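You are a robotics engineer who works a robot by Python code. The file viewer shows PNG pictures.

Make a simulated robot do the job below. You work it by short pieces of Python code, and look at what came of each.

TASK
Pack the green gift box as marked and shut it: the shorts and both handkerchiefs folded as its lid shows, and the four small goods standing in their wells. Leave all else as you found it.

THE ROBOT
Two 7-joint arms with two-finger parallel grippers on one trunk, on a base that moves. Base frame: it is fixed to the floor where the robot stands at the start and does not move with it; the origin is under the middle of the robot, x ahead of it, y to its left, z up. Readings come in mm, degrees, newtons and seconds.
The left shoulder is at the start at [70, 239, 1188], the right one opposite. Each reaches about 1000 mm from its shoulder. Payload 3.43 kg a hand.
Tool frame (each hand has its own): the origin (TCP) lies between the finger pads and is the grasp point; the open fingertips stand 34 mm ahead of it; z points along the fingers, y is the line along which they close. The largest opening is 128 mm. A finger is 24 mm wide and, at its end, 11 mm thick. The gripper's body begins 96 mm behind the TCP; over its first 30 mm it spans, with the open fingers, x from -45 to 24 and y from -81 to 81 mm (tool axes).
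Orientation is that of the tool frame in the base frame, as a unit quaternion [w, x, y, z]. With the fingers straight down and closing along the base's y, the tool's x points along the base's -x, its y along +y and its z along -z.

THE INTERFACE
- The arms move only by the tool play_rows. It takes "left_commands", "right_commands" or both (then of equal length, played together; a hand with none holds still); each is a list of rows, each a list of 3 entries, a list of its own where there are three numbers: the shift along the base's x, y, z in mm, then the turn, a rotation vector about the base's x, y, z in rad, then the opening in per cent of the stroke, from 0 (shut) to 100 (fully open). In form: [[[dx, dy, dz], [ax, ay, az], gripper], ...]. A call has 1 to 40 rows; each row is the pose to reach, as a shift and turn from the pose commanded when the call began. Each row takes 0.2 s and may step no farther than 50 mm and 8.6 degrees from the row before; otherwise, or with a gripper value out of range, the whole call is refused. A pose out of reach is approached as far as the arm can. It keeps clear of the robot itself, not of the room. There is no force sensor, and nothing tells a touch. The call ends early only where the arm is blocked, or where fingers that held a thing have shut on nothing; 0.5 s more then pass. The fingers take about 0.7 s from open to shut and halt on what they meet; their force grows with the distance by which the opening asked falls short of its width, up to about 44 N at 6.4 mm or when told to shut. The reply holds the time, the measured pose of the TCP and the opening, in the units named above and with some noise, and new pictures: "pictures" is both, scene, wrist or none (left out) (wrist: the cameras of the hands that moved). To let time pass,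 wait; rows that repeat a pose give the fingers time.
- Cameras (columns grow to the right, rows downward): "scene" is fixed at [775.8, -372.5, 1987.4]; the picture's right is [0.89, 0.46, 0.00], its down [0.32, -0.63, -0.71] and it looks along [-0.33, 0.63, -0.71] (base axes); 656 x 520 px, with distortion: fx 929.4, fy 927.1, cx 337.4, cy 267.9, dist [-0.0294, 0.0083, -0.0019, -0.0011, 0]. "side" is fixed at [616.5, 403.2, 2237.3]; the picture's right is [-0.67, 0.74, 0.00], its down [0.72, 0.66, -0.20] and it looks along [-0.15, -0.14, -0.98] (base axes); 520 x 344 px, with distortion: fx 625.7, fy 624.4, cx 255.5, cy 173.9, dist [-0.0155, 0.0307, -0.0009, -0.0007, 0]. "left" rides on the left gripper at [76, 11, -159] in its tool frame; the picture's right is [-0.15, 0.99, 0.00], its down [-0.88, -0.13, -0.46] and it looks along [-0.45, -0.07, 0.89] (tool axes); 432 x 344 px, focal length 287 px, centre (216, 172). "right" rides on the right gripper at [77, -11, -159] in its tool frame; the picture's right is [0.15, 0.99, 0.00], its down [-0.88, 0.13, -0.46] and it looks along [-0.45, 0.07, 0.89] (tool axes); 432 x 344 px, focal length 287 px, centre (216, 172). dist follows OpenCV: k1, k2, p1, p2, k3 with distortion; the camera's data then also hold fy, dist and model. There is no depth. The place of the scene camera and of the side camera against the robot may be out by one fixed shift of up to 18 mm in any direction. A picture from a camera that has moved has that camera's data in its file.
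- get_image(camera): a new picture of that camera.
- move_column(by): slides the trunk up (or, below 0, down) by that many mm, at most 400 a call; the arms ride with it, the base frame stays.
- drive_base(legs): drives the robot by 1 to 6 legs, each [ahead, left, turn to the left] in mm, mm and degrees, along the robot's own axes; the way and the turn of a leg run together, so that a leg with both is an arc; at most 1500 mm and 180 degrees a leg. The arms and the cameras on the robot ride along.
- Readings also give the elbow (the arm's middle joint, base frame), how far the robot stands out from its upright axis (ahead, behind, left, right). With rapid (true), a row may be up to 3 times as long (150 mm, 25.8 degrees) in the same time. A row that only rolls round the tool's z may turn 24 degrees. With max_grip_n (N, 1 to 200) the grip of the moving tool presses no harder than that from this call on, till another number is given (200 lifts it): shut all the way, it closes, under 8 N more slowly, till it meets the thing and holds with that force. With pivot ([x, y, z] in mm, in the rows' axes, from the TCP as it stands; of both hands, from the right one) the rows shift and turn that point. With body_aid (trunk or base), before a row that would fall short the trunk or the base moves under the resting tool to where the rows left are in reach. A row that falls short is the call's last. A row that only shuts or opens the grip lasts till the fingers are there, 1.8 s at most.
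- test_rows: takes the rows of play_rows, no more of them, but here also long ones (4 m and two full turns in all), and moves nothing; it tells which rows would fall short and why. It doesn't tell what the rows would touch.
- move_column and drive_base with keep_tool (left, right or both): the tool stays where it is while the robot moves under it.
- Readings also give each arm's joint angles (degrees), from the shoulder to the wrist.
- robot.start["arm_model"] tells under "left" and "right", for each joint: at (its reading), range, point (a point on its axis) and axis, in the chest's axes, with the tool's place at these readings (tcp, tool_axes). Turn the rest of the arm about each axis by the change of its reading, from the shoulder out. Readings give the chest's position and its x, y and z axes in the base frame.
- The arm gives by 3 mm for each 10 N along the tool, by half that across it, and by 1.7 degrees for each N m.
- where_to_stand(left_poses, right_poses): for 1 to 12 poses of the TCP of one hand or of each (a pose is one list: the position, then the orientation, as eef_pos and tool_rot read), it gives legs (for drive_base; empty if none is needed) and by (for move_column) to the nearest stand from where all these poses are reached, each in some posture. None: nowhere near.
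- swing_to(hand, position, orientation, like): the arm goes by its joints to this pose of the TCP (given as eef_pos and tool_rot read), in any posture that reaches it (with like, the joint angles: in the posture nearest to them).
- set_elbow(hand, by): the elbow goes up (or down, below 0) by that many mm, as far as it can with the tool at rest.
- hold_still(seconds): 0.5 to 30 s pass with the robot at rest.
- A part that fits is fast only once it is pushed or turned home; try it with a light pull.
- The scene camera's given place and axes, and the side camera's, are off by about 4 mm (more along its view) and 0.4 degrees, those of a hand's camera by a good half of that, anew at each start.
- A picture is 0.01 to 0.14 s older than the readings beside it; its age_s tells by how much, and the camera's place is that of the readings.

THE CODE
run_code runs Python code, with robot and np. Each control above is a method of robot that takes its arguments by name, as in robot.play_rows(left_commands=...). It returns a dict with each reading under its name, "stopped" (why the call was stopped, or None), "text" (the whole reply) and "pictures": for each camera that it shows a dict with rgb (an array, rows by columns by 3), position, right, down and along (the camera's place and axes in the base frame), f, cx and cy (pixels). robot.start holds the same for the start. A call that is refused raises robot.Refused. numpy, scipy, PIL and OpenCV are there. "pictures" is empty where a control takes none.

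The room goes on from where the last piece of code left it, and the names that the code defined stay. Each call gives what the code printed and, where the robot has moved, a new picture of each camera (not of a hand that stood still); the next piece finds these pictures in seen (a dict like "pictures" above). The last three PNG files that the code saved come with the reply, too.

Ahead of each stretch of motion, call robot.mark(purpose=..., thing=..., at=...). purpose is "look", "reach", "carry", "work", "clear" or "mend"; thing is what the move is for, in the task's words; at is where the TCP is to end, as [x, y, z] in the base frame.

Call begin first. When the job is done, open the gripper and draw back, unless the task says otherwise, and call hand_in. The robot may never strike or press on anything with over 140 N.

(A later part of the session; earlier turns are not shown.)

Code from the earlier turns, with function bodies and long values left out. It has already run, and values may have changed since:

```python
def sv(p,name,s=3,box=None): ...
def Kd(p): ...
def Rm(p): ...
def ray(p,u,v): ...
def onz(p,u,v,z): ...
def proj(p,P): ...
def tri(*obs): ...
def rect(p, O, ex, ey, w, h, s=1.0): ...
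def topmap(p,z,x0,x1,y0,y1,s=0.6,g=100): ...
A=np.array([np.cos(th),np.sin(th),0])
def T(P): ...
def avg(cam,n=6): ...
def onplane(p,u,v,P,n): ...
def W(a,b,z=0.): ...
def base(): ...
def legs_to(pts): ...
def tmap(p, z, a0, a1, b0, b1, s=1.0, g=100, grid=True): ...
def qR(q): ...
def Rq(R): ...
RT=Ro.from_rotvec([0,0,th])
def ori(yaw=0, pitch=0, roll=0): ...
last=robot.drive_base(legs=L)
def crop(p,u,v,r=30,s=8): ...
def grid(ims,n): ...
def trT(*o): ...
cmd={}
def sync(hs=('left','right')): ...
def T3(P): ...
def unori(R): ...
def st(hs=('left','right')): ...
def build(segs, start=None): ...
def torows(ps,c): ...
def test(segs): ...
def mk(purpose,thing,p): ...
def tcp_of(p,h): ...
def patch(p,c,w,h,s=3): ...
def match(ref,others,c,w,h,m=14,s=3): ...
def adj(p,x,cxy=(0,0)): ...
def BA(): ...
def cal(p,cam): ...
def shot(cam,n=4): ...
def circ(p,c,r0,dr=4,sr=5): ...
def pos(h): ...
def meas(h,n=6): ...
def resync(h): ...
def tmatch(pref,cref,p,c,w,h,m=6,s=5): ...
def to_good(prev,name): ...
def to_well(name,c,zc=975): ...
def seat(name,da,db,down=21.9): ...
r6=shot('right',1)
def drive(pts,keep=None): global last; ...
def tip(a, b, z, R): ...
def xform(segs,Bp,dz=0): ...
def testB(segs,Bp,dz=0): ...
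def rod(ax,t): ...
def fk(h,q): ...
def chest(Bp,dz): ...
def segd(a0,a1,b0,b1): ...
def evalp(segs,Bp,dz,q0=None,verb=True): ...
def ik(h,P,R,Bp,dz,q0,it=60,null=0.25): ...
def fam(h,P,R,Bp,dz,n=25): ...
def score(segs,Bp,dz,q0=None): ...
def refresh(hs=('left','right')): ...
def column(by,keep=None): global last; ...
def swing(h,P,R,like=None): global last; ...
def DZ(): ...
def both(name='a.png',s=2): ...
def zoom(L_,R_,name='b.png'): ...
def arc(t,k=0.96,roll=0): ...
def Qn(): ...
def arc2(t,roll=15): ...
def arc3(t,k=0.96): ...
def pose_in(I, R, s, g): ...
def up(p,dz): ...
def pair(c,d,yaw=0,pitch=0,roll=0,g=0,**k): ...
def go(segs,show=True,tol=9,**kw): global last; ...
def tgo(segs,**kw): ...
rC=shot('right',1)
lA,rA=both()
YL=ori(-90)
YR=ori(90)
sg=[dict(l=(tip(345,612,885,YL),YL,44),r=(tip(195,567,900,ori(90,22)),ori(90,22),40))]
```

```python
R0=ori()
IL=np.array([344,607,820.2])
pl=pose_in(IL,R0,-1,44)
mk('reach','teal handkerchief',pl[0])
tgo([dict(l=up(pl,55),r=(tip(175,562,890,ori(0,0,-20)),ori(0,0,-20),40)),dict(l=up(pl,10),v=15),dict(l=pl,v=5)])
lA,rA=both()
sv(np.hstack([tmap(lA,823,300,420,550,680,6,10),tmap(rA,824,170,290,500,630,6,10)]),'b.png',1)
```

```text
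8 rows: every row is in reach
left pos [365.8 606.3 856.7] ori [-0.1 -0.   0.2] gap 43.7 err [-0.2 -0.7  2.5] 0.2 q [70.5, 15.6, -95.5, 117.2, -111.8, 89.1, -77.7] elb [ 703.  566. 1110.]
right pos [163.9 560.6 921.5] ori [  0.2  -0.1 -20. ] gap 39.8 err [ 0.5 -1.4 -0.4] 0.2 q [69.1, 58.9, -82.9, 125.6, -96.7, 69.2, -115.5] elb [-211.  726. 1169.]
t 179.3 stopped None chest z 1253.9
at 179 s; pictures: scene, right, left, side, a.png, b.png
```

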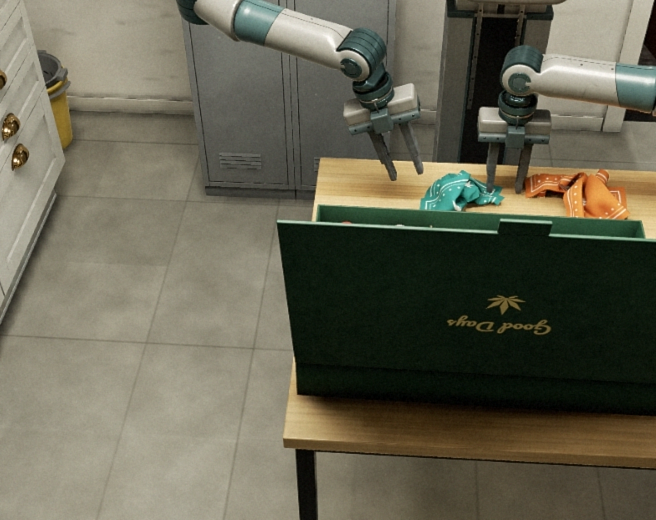

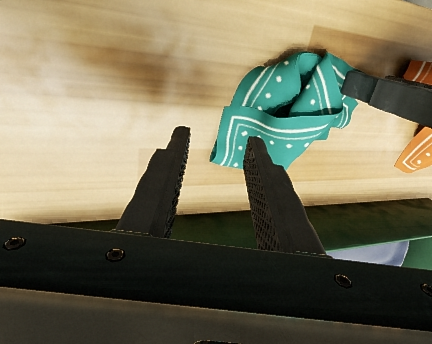

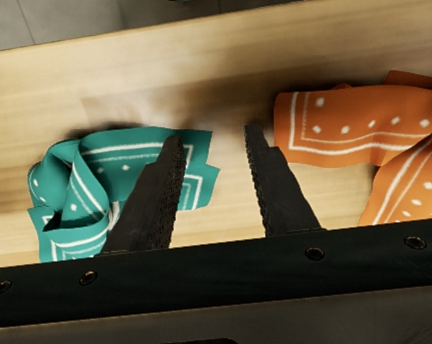

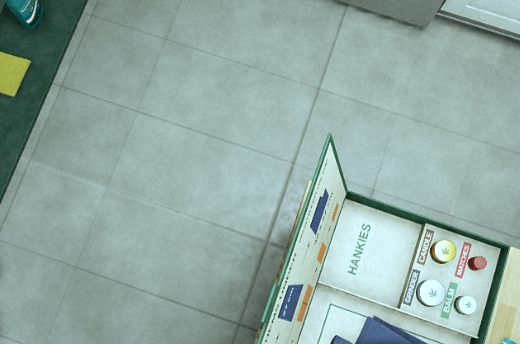

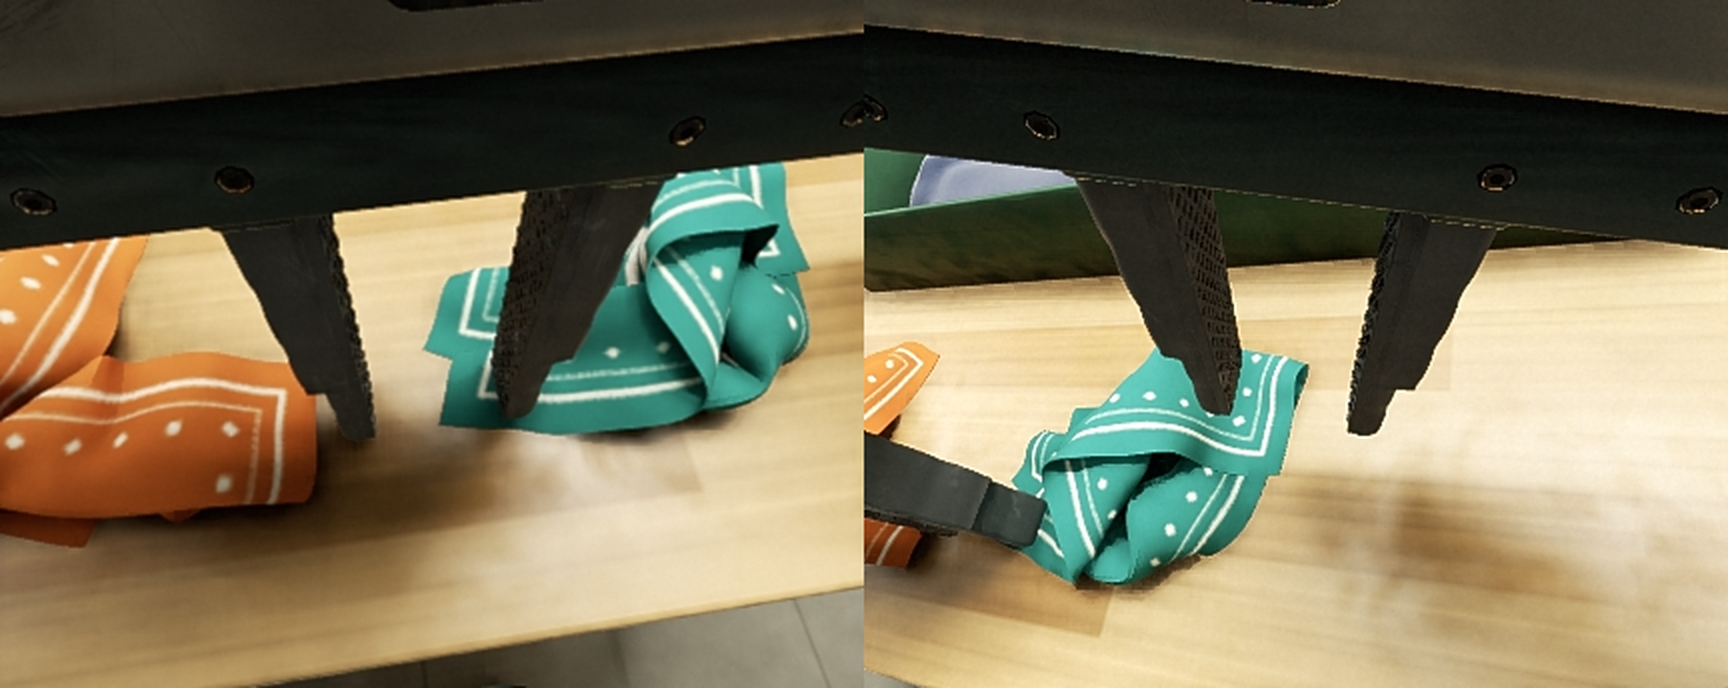

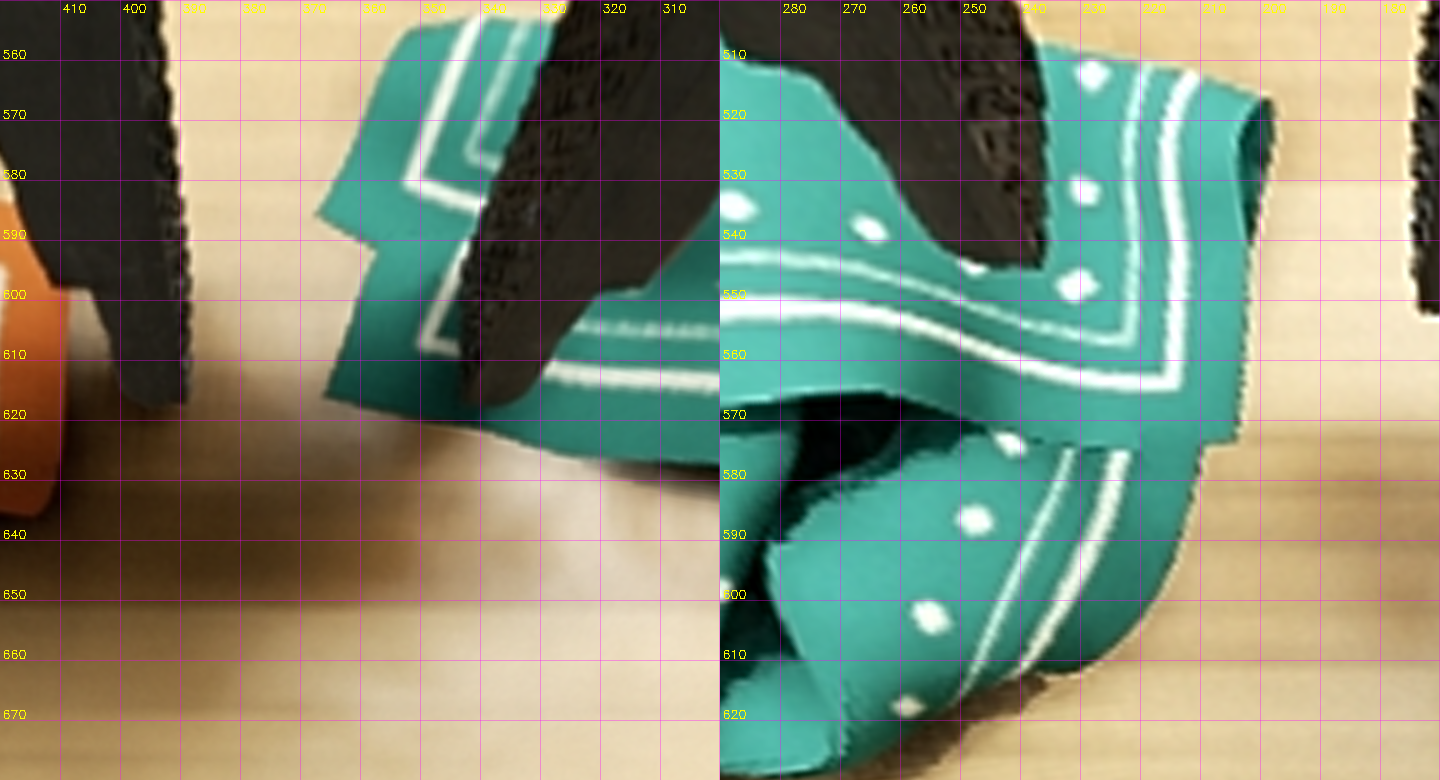

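```python
IL=np.array([344,608.5,820.6])
mk('work','teal handkerchief',[345,608,856])
p_=pose_in(IL,ori(0,0,4),-1,3)
go([dict(l=pose_in(IL,ori(0,0,2.5),-1,30)),dict(l=pose_in(IL,ori(0,0,4),-1,18)),dict(l=pose_in(IL,ori(0,0,4),-1,7)),dict(l=(p_[0],p_[1],0))])
lB=shot('left',1)
go([dict(l=(tip(352,610,848,ori(0,0,22)),ori(0,0,22),0))])
lA,rA=both(); zoom(lB,lA,'b.png')
```

```text
left pos [349.1 607.6 855.8] ori [-0.1  0.1  3.9] gap 0.0 err [ 1.2 -0.9  1.4] 0.2 q [69.4, 15.5, -94.6, 117.3, -113.4, 86.5, -77.7] elb [ 702.  569. 1103.]
t 180.4 stopped None chest z 1253.7
left pos [364.9 609.3 877.7] ori [-0.  -0.2 21.9] gap 0.0 err [ 0.2 -0.7 -1.8] 0.2 q [65.1, 28.2, -88.9, 125.4, -116.4, 72.0, -83.8] elb [ 793.  607. 1089.]
t 182.3 stopped None chest z 1253.7
at 182 s; pictures: scene, left, side, a.png, b.png
```

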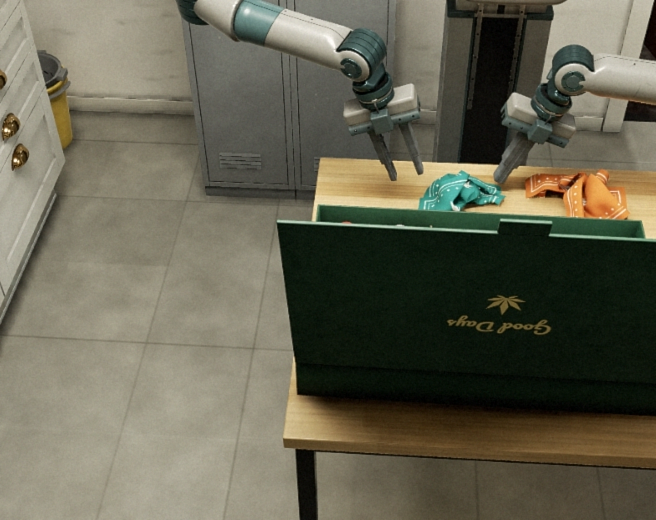

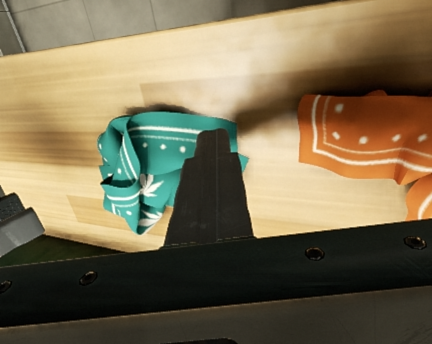

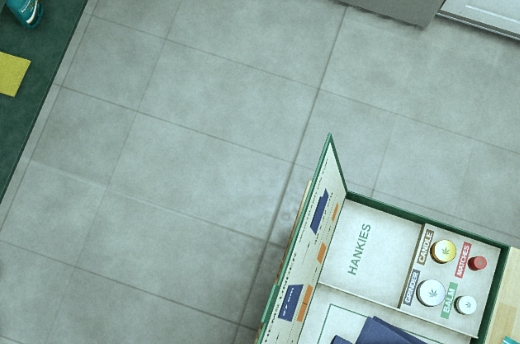

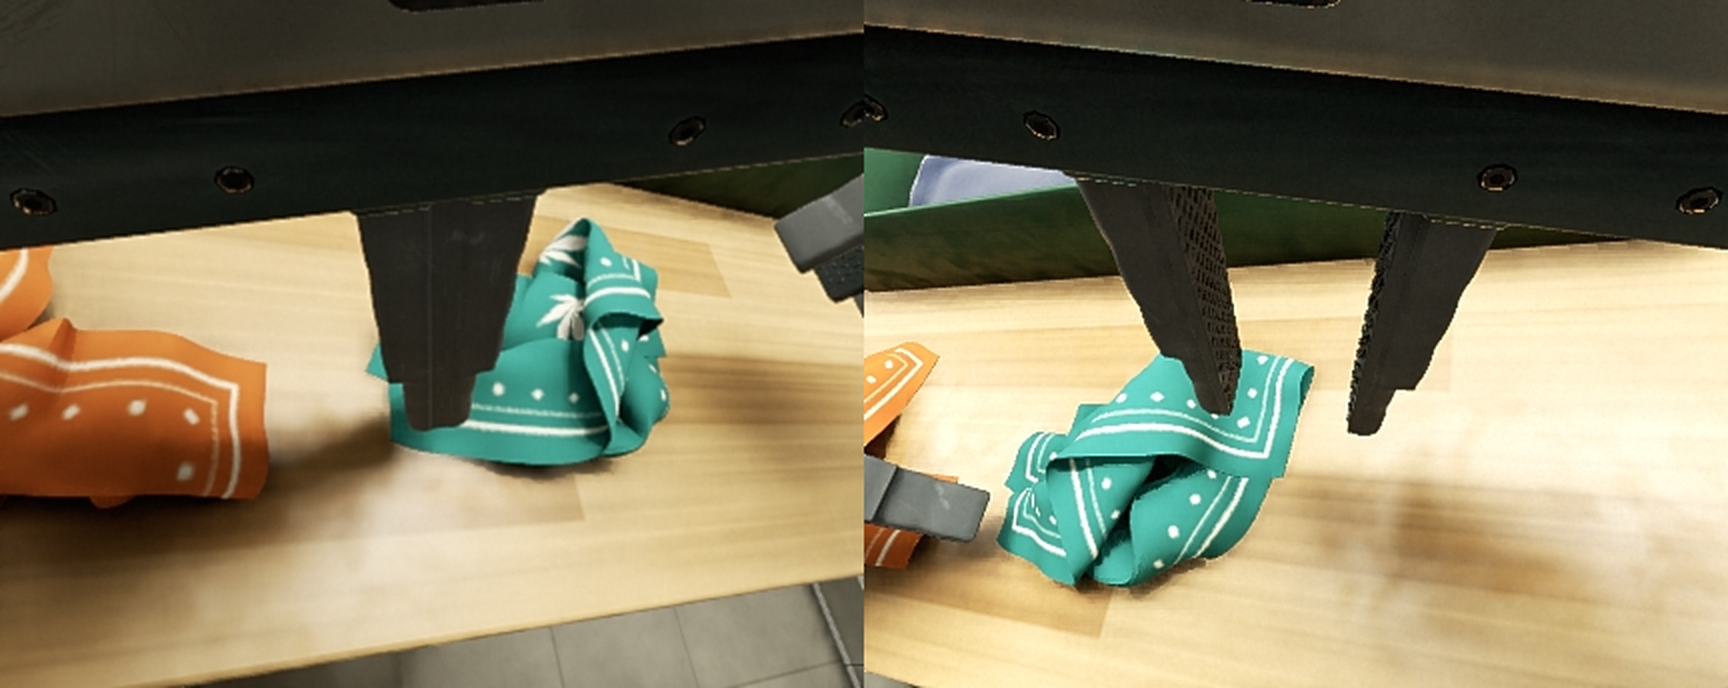

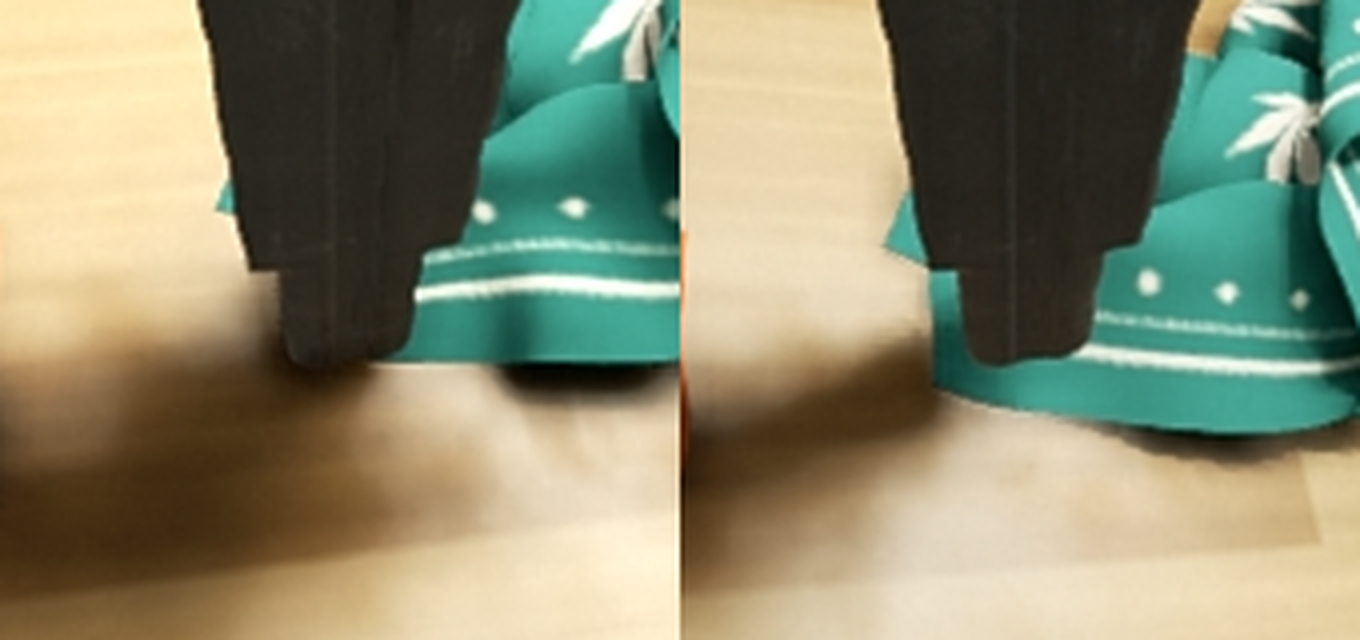

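```python
mk('mend','teal handkerchief',[350,608,890])
go([dict(l=(tip(352,609,862,ori()),ori(),46))])
lA,rA=shot('left',1),shot('right',1)
sv(np.hstack([tmap(lA,823,290,410,550,680,6,10),tmap(rA,823,290,410,550,680,6,10)]),'b.png',1)
```

```text
left pos [352.6 608.8 894.6] ori [-0.   0.  -0.2] gap 46.5 err [ 0.6 -0.2 -1.4] 0.2 q [73.7, 13.5, -93.2, 118.4, -107.4, 91.6, -75.0] elb [ 687.  556. 1134.]
t 183.4 stopped None chest z 1253.7
at 183 s; pictures: scene, left, side, b.png
```

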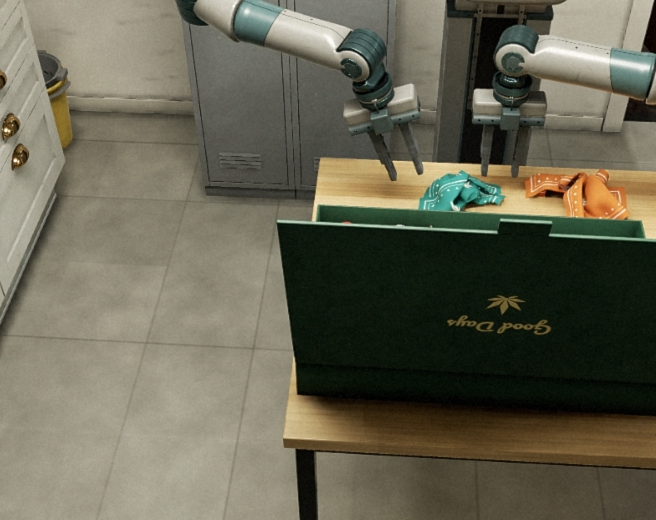

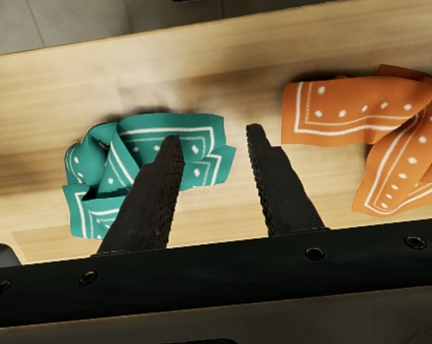

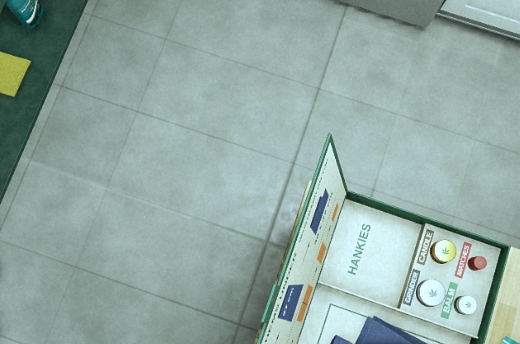

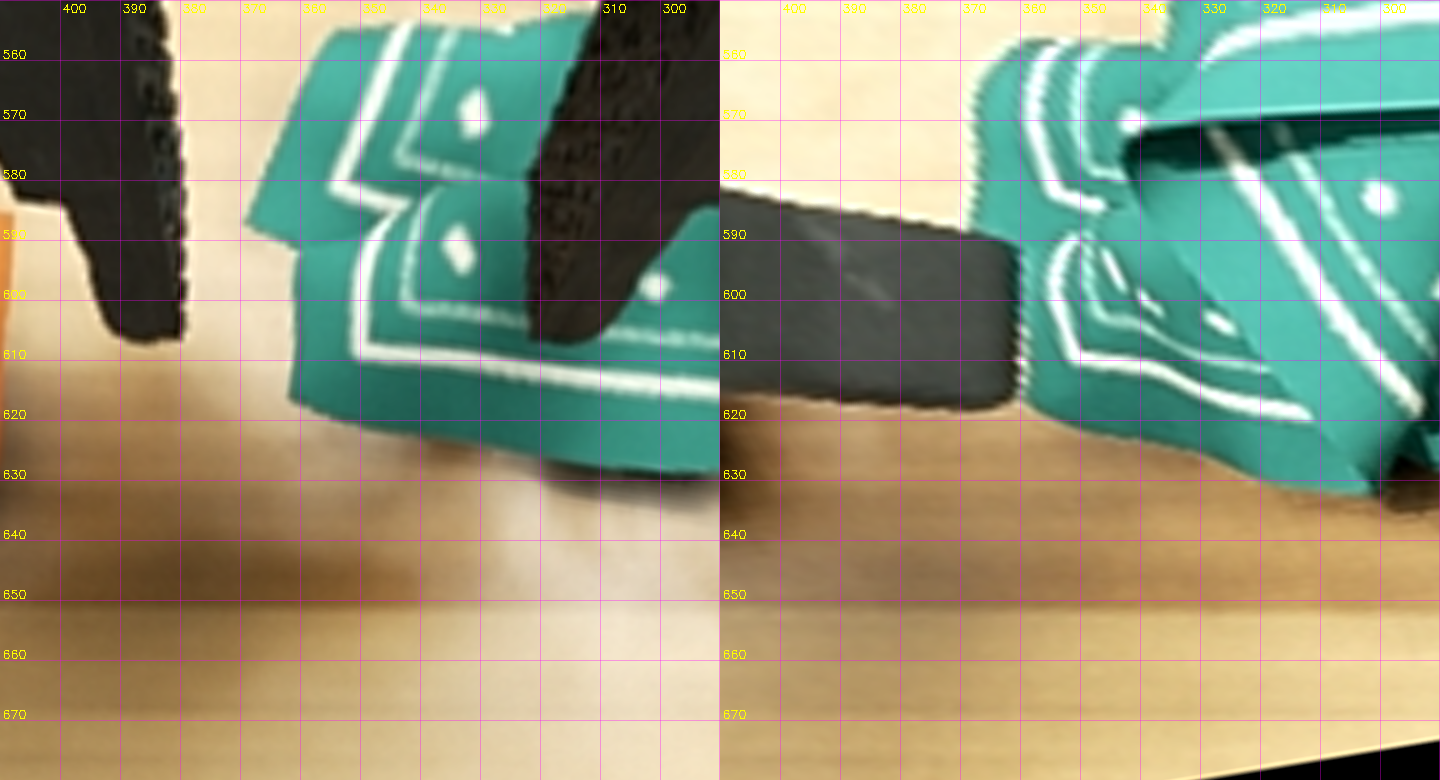

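```python
cmd['left'][0]=cmd['left'][0]+[0.3,-0.5,-1.4]
def pinch(h,I,R,s,g,press=None,stop=False):
    k=h[0]; p0=pose_in(I,R,s,g)
    go([{k:up(p0,9),'v':25},{k:p0,'v':5}])
    pa=shot(h,1)
    p_=pose_in(I,R,s,3)
    go([{k:pose_in(I,R,s,6),'n':4},{k:(p_[0],R,0)}])
    pb=shot(h,1); return pa,pb
mk('mend','teal handkerchief',[333,612,855])
pa,pb=pinch('left',[332,612.5,819.3],ori(),-1,39)
zoom(pa,pb,'b.png')
```

```text
left pos [351.7 612.5 857.2] ori [-0.1  0.1  0.4] gap 39.1 err [0.2 0.  3.9] 0.4 q [70.6, 13.6, -95.9, 116.8, -111.9, 89.1, -76.0] elb [ 688.  564. 1110.]
t 184.4 stopped None chest z 1254.0
left pos [334.3 612.4 856.6] ori [-0.1  0.4  0.2] gap 1.8 err [ 0.8 -0.1  3.3] 0.4 q [70.5, 11.1, -95.9, 114.9, -112.0, 89.4, -75.4] elb [ 669.  561. 1109.]
t 185.8 stopped None chest z 1253.8
at 186 s; pictures: scene, left, side, b.png
```

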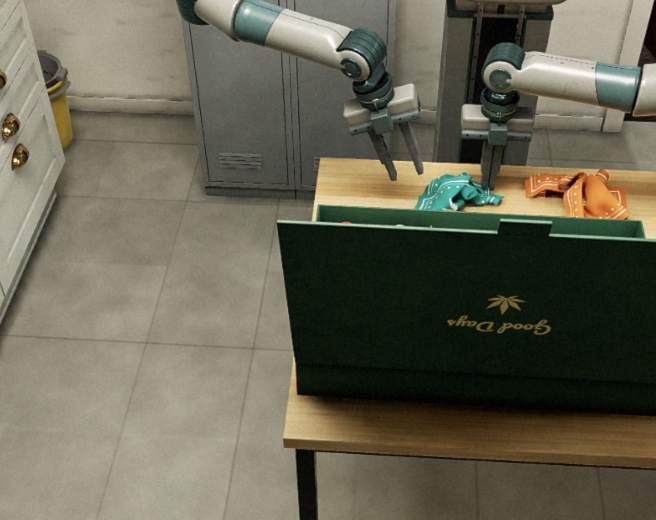

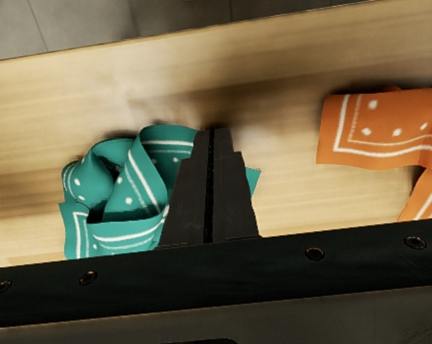

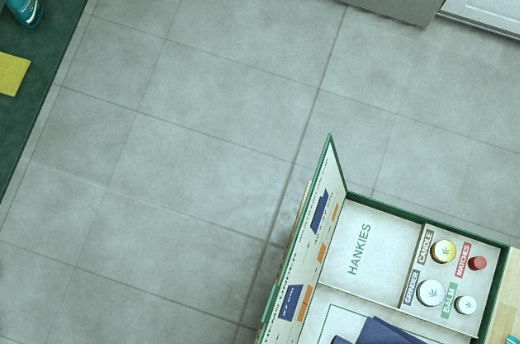

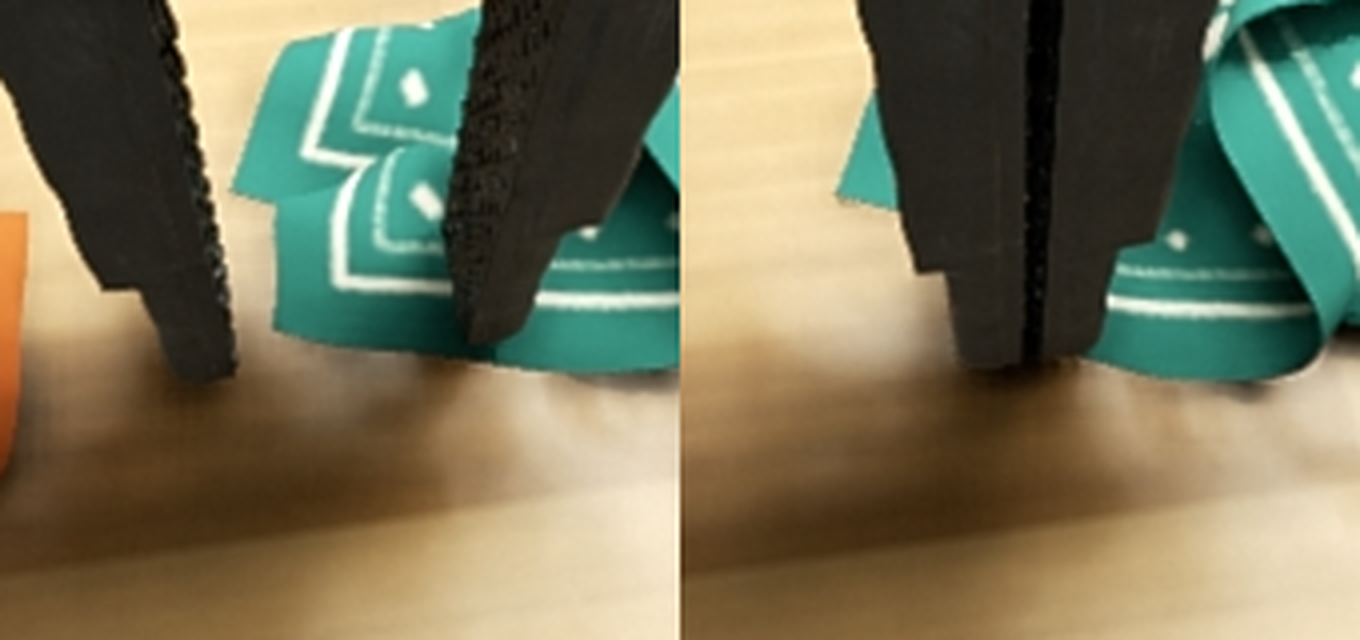

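```python
mk('reach','teal handkerchief',[205,562,890])
tgo([dict(l=(tip(336,612,840,ori(0,0,8)),ori(0,0,8),0)),dict(l=(tip(345,612,848,ori(0,0,25)),ori(0,0,25),0),r=(tip(196,562,868,ori()),ori(),40))])
lA,rA=both()
sv(np.hstack([tmap(lA,824,160,280,500,630,6,10),tmap(rA,824,160,280,500,630,6,10)]),'b.png',1)
```

```text
4 rows: every row is in reach
left pos [359.7 611.7 878.6] ori [ 0.   0.3 25. ] gap 1.8 err [ 0.3 -0.3 -0.2] 0.3 q [64.0, 29.1, -88.6, 126.3, -118.2, 69.3, -83.9] elb [ 798.  612. 1084.]
right pos [196.3 560.4 901.6] ori [0.2 0.1 0.1] gap 39.8 err [ 0.3 -1.6 -0.4] 0.3 q [74.4, 43.4, -90.6, 125.5, -106.2, 87.5, -97.5] elb [-131.  640. 1164.]
t 187.2 stopped None chest z 1254.0
at 187 s; pictures: scene, right, left, side, a.png, b.png
```

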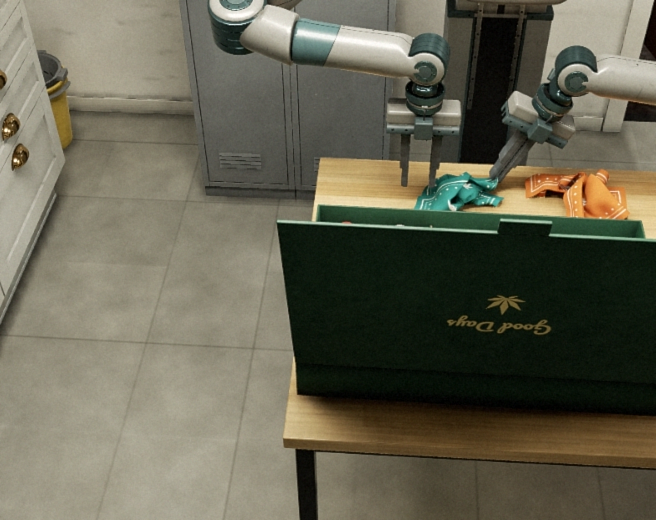

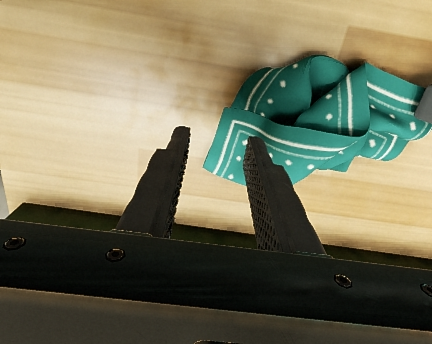

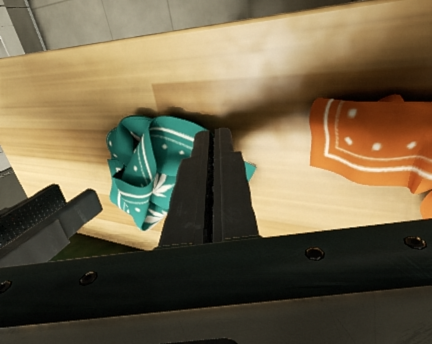

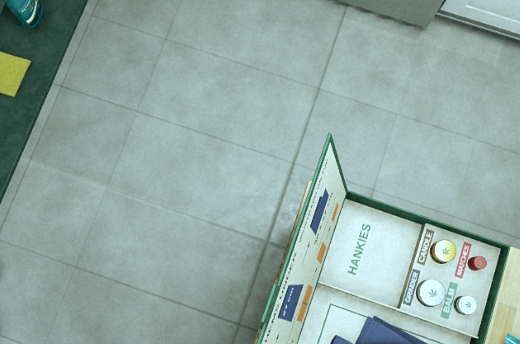

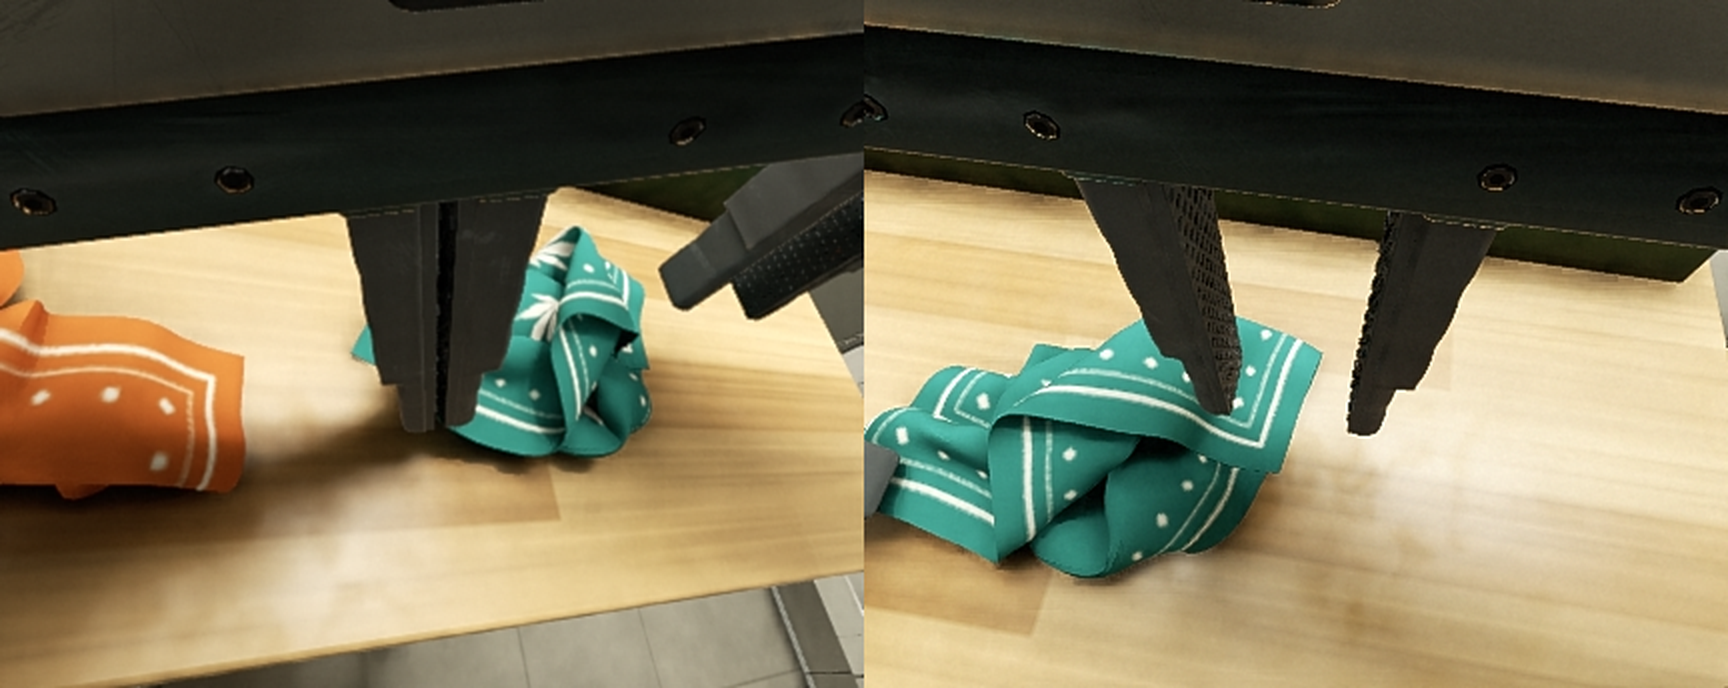

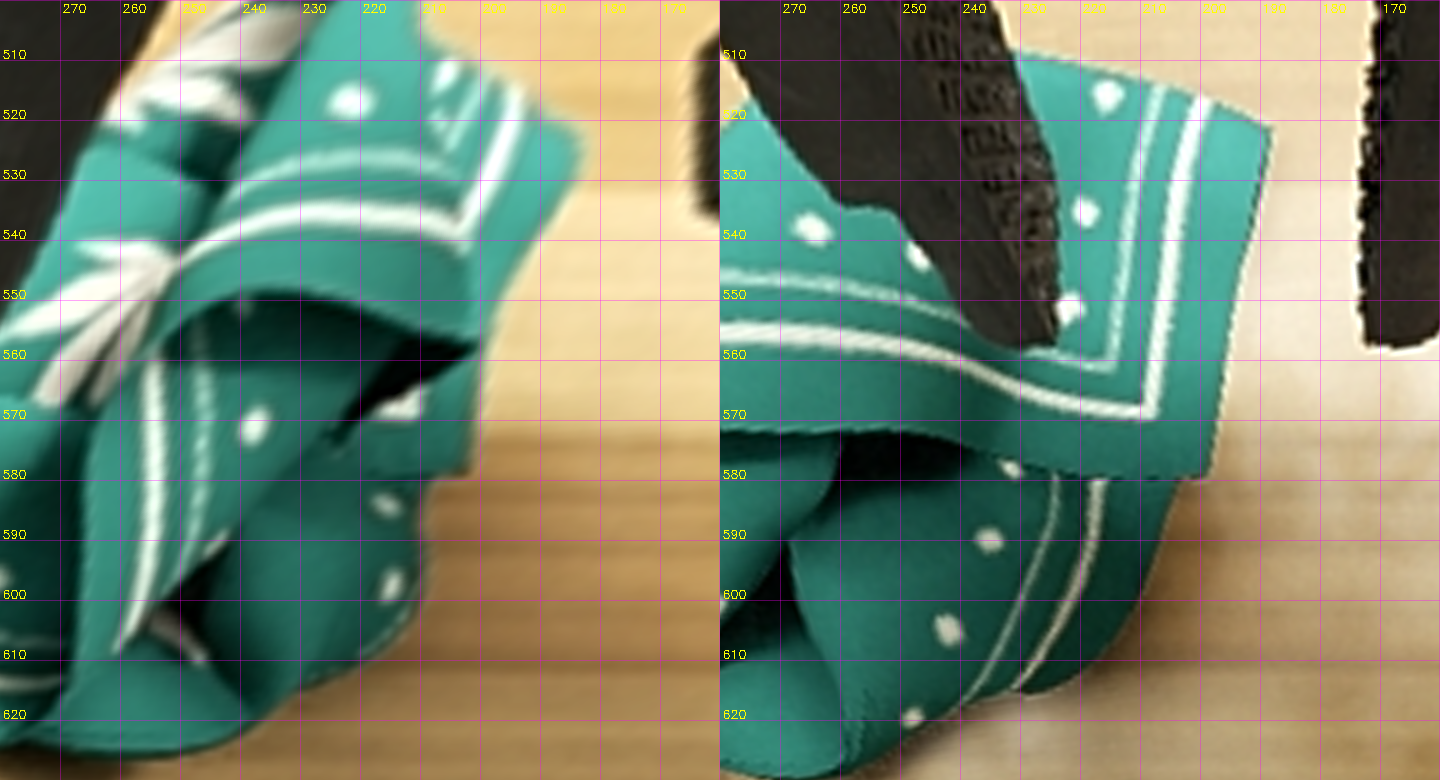

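```python
cmd['right'][0]=cmd['right'][0]+[0.3,-1.5,-0.4]
mk('reach','teal handkerchief',[228,566,856])
go([dict(r=up(pose_in([229,566,820.5],ori(),1,44),35))],show=False)
pa,pb=pinch('right',[229,566,820.5],ori(),1,44)
zoom(pa,pb,'b.png')
```

```text
right pos [206.7 565.3 855.7] ori [ 0.2 -0.   0.2] gap 43.7 err [-0.3 -0.7  1.2] 0.3 q [70.0, 41.6, -92.9, 123.2, -111.7, 85.0, -97.1] elb [-121.  640. 1136.]
t 190.0 stopped None chest z 1254.1
right pos [227.8 565.  855.6] ori [0.2 0.  0.3] gap 1.8 err [ 0.3 -1.   1.1] 0.3 q [69.9, 38.6, -92.7, 122.4, -111.7, 85.9, -95.1] elb [-102.  628. 1131.]
t 191.5 stopped None chest z 1254.1
at 191 s; pictures: scene, right, side, b.png
```

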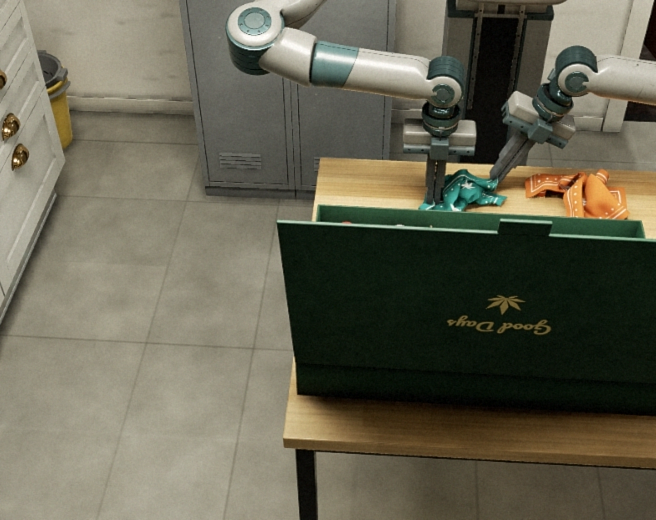

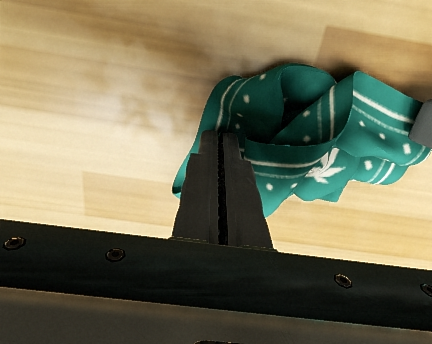

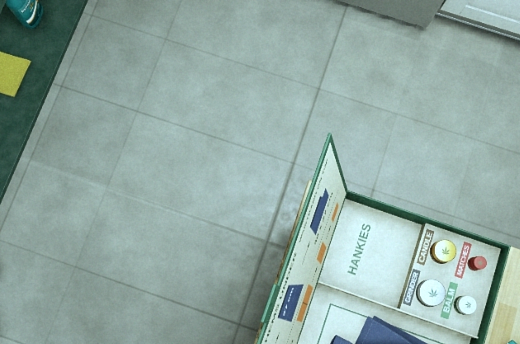

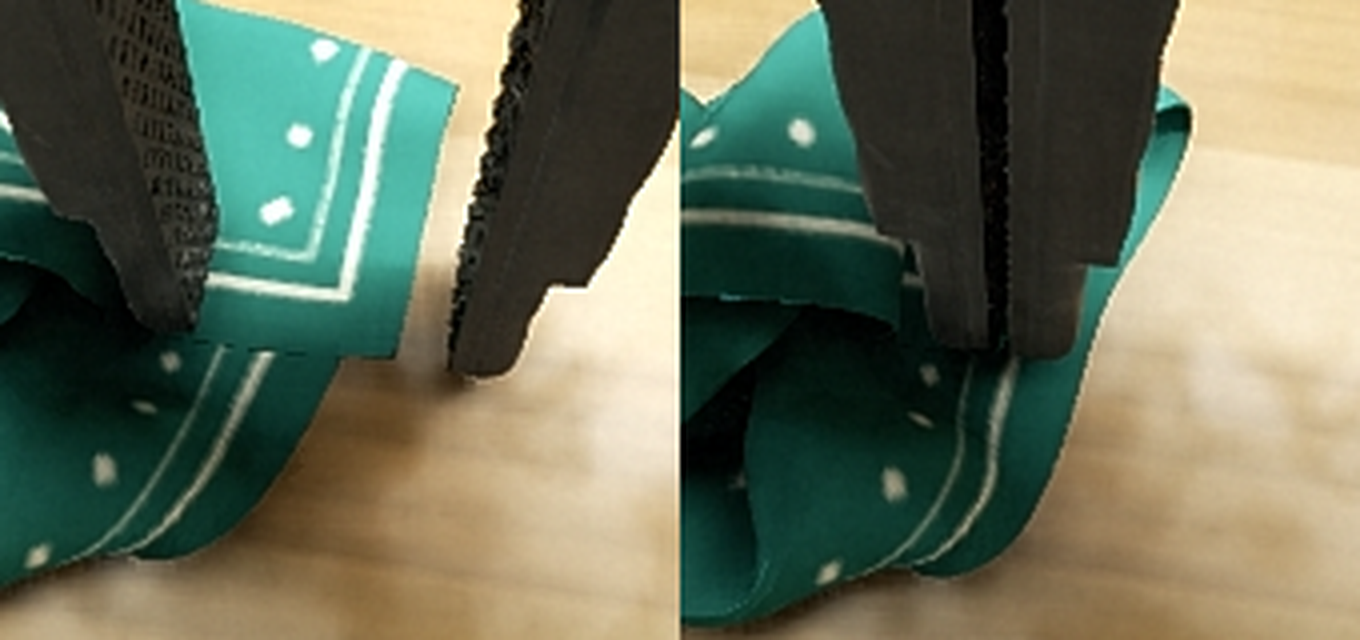

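```python
mk('work','teal handkerchief',[385,570,1180])
tgo([dict(l=(tip(348,606,870,ori(0,0,25)),ori(0,0,25),0),r=(tip(224,568,862,ori(0,0,-12)),ori(0,0,-12),0),v=22),pair([292,580,960],150,5,0,30,v=30),pair([300,570,1150],170,0,0,35,v=35)])
lA,rA=both()
scA=shot('scene',1); sv(scA,'b.png',4,(380,0,620,230))
```

```text
12 rows: every row is in reach
left pos [ 404.9  569.6 1177.5] ori [-0.1 -0.  35.1] gap 1.8 err [ 0.4 -0.4 -0.4] 0.1 q [87.1, 37.5, -65.3, 126.4, -78.2, 74.6, -89.9] elb [ 856.  605. 1253.]
right pos [ 195.3  568.6 1177.4] ori [  0.2   0.2 -34.7] gap 2.1 err [-0.2 -1.4 -0.5] 0.4 q [88.0, 60.8, -66.3, 126.4, -64.7, 75.8, -112.3] elb [-220.  725. 1263.]
t 194.5 stopped None chest z 1257.2
at 196 s; pictures: scene, right, left, side, a.png, b.png
```

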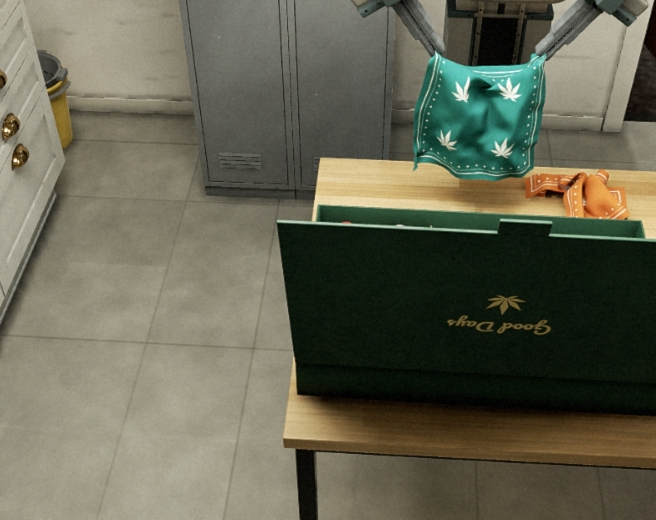

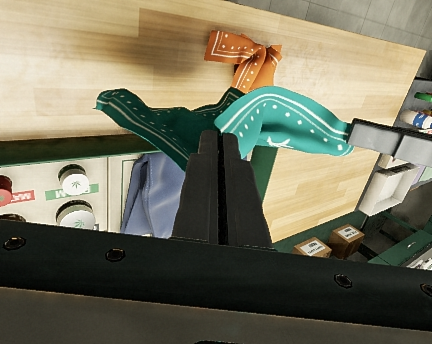

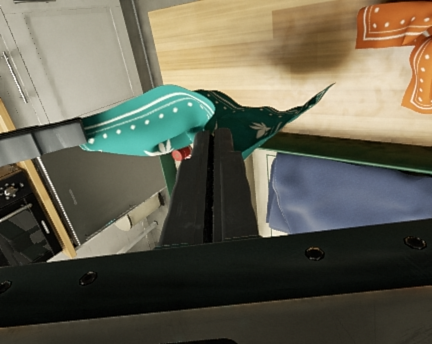

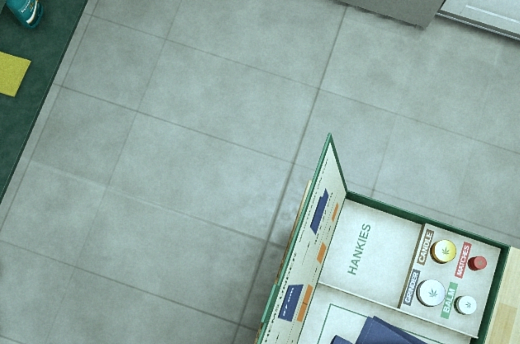

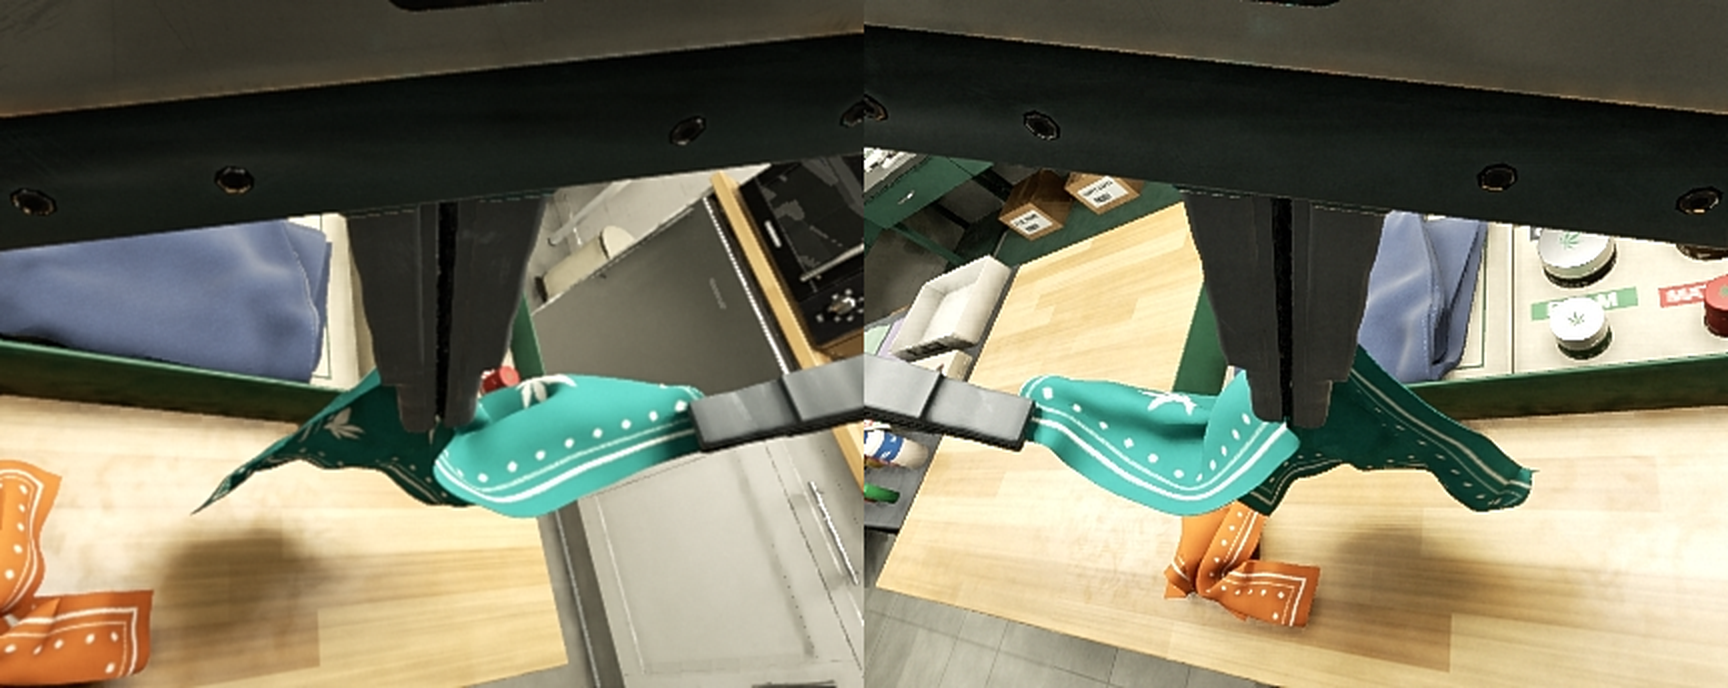

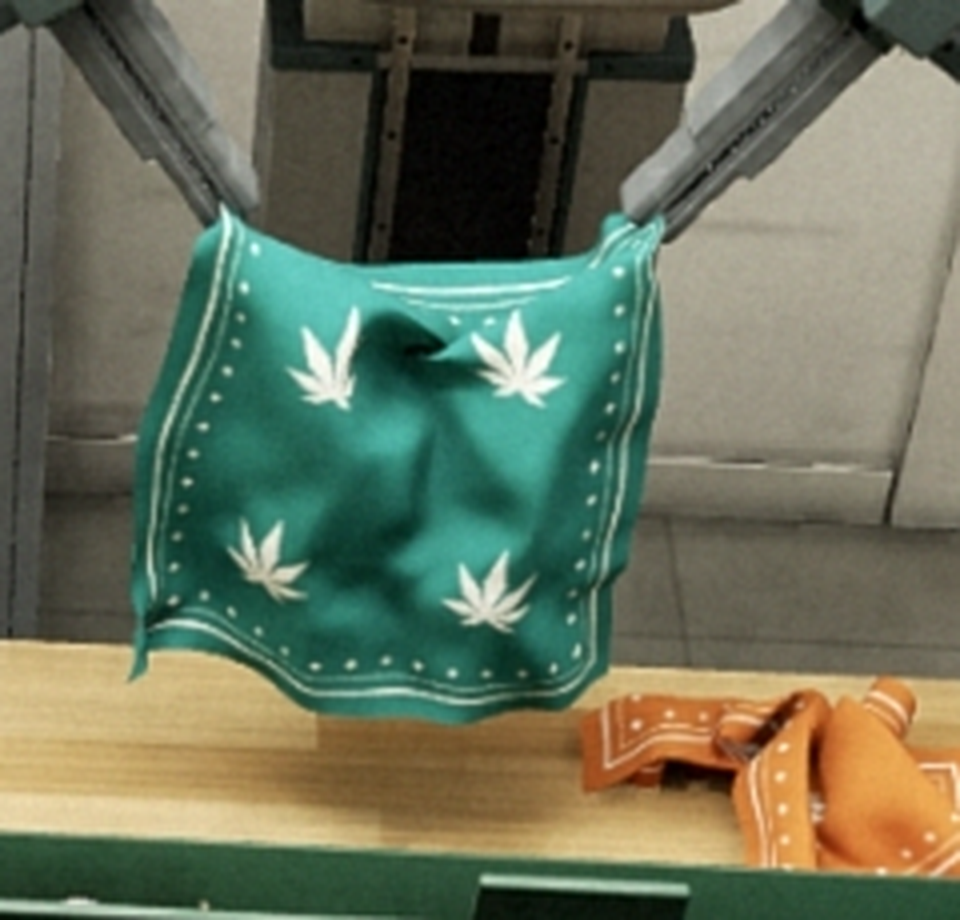

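```python
sv(grid([crop(lA,330,88,20,8),crop(rA,100,100,20,8),crop(rA,238,92,20,8),crop(lA,212,95,20,8),crop(scA,530,168,20,8),crop(scA,415,165,20,8)],3),'a.png',1)
print(trT((lA,335.7,83.3),(scA,532,168.5)),trT((lA,335.7,83.3),(rA,228.5,87)))
print(trT((rA,97,108),(scA,412.7,169.7)))
sv(rect(scA,W(150,555,1200),A,[0,0,-1],340,380,2.5),'b.png',1)
```

```text
([406.0, 557.7, 913.0], [1.3, 1.3]) ([406.8, 556.7, 911.0], [0.2, 0.2])
([186.4, 529.2, 924.1], [2.8, 2.8])
at 196 s; pictures: a.png, b.png
```

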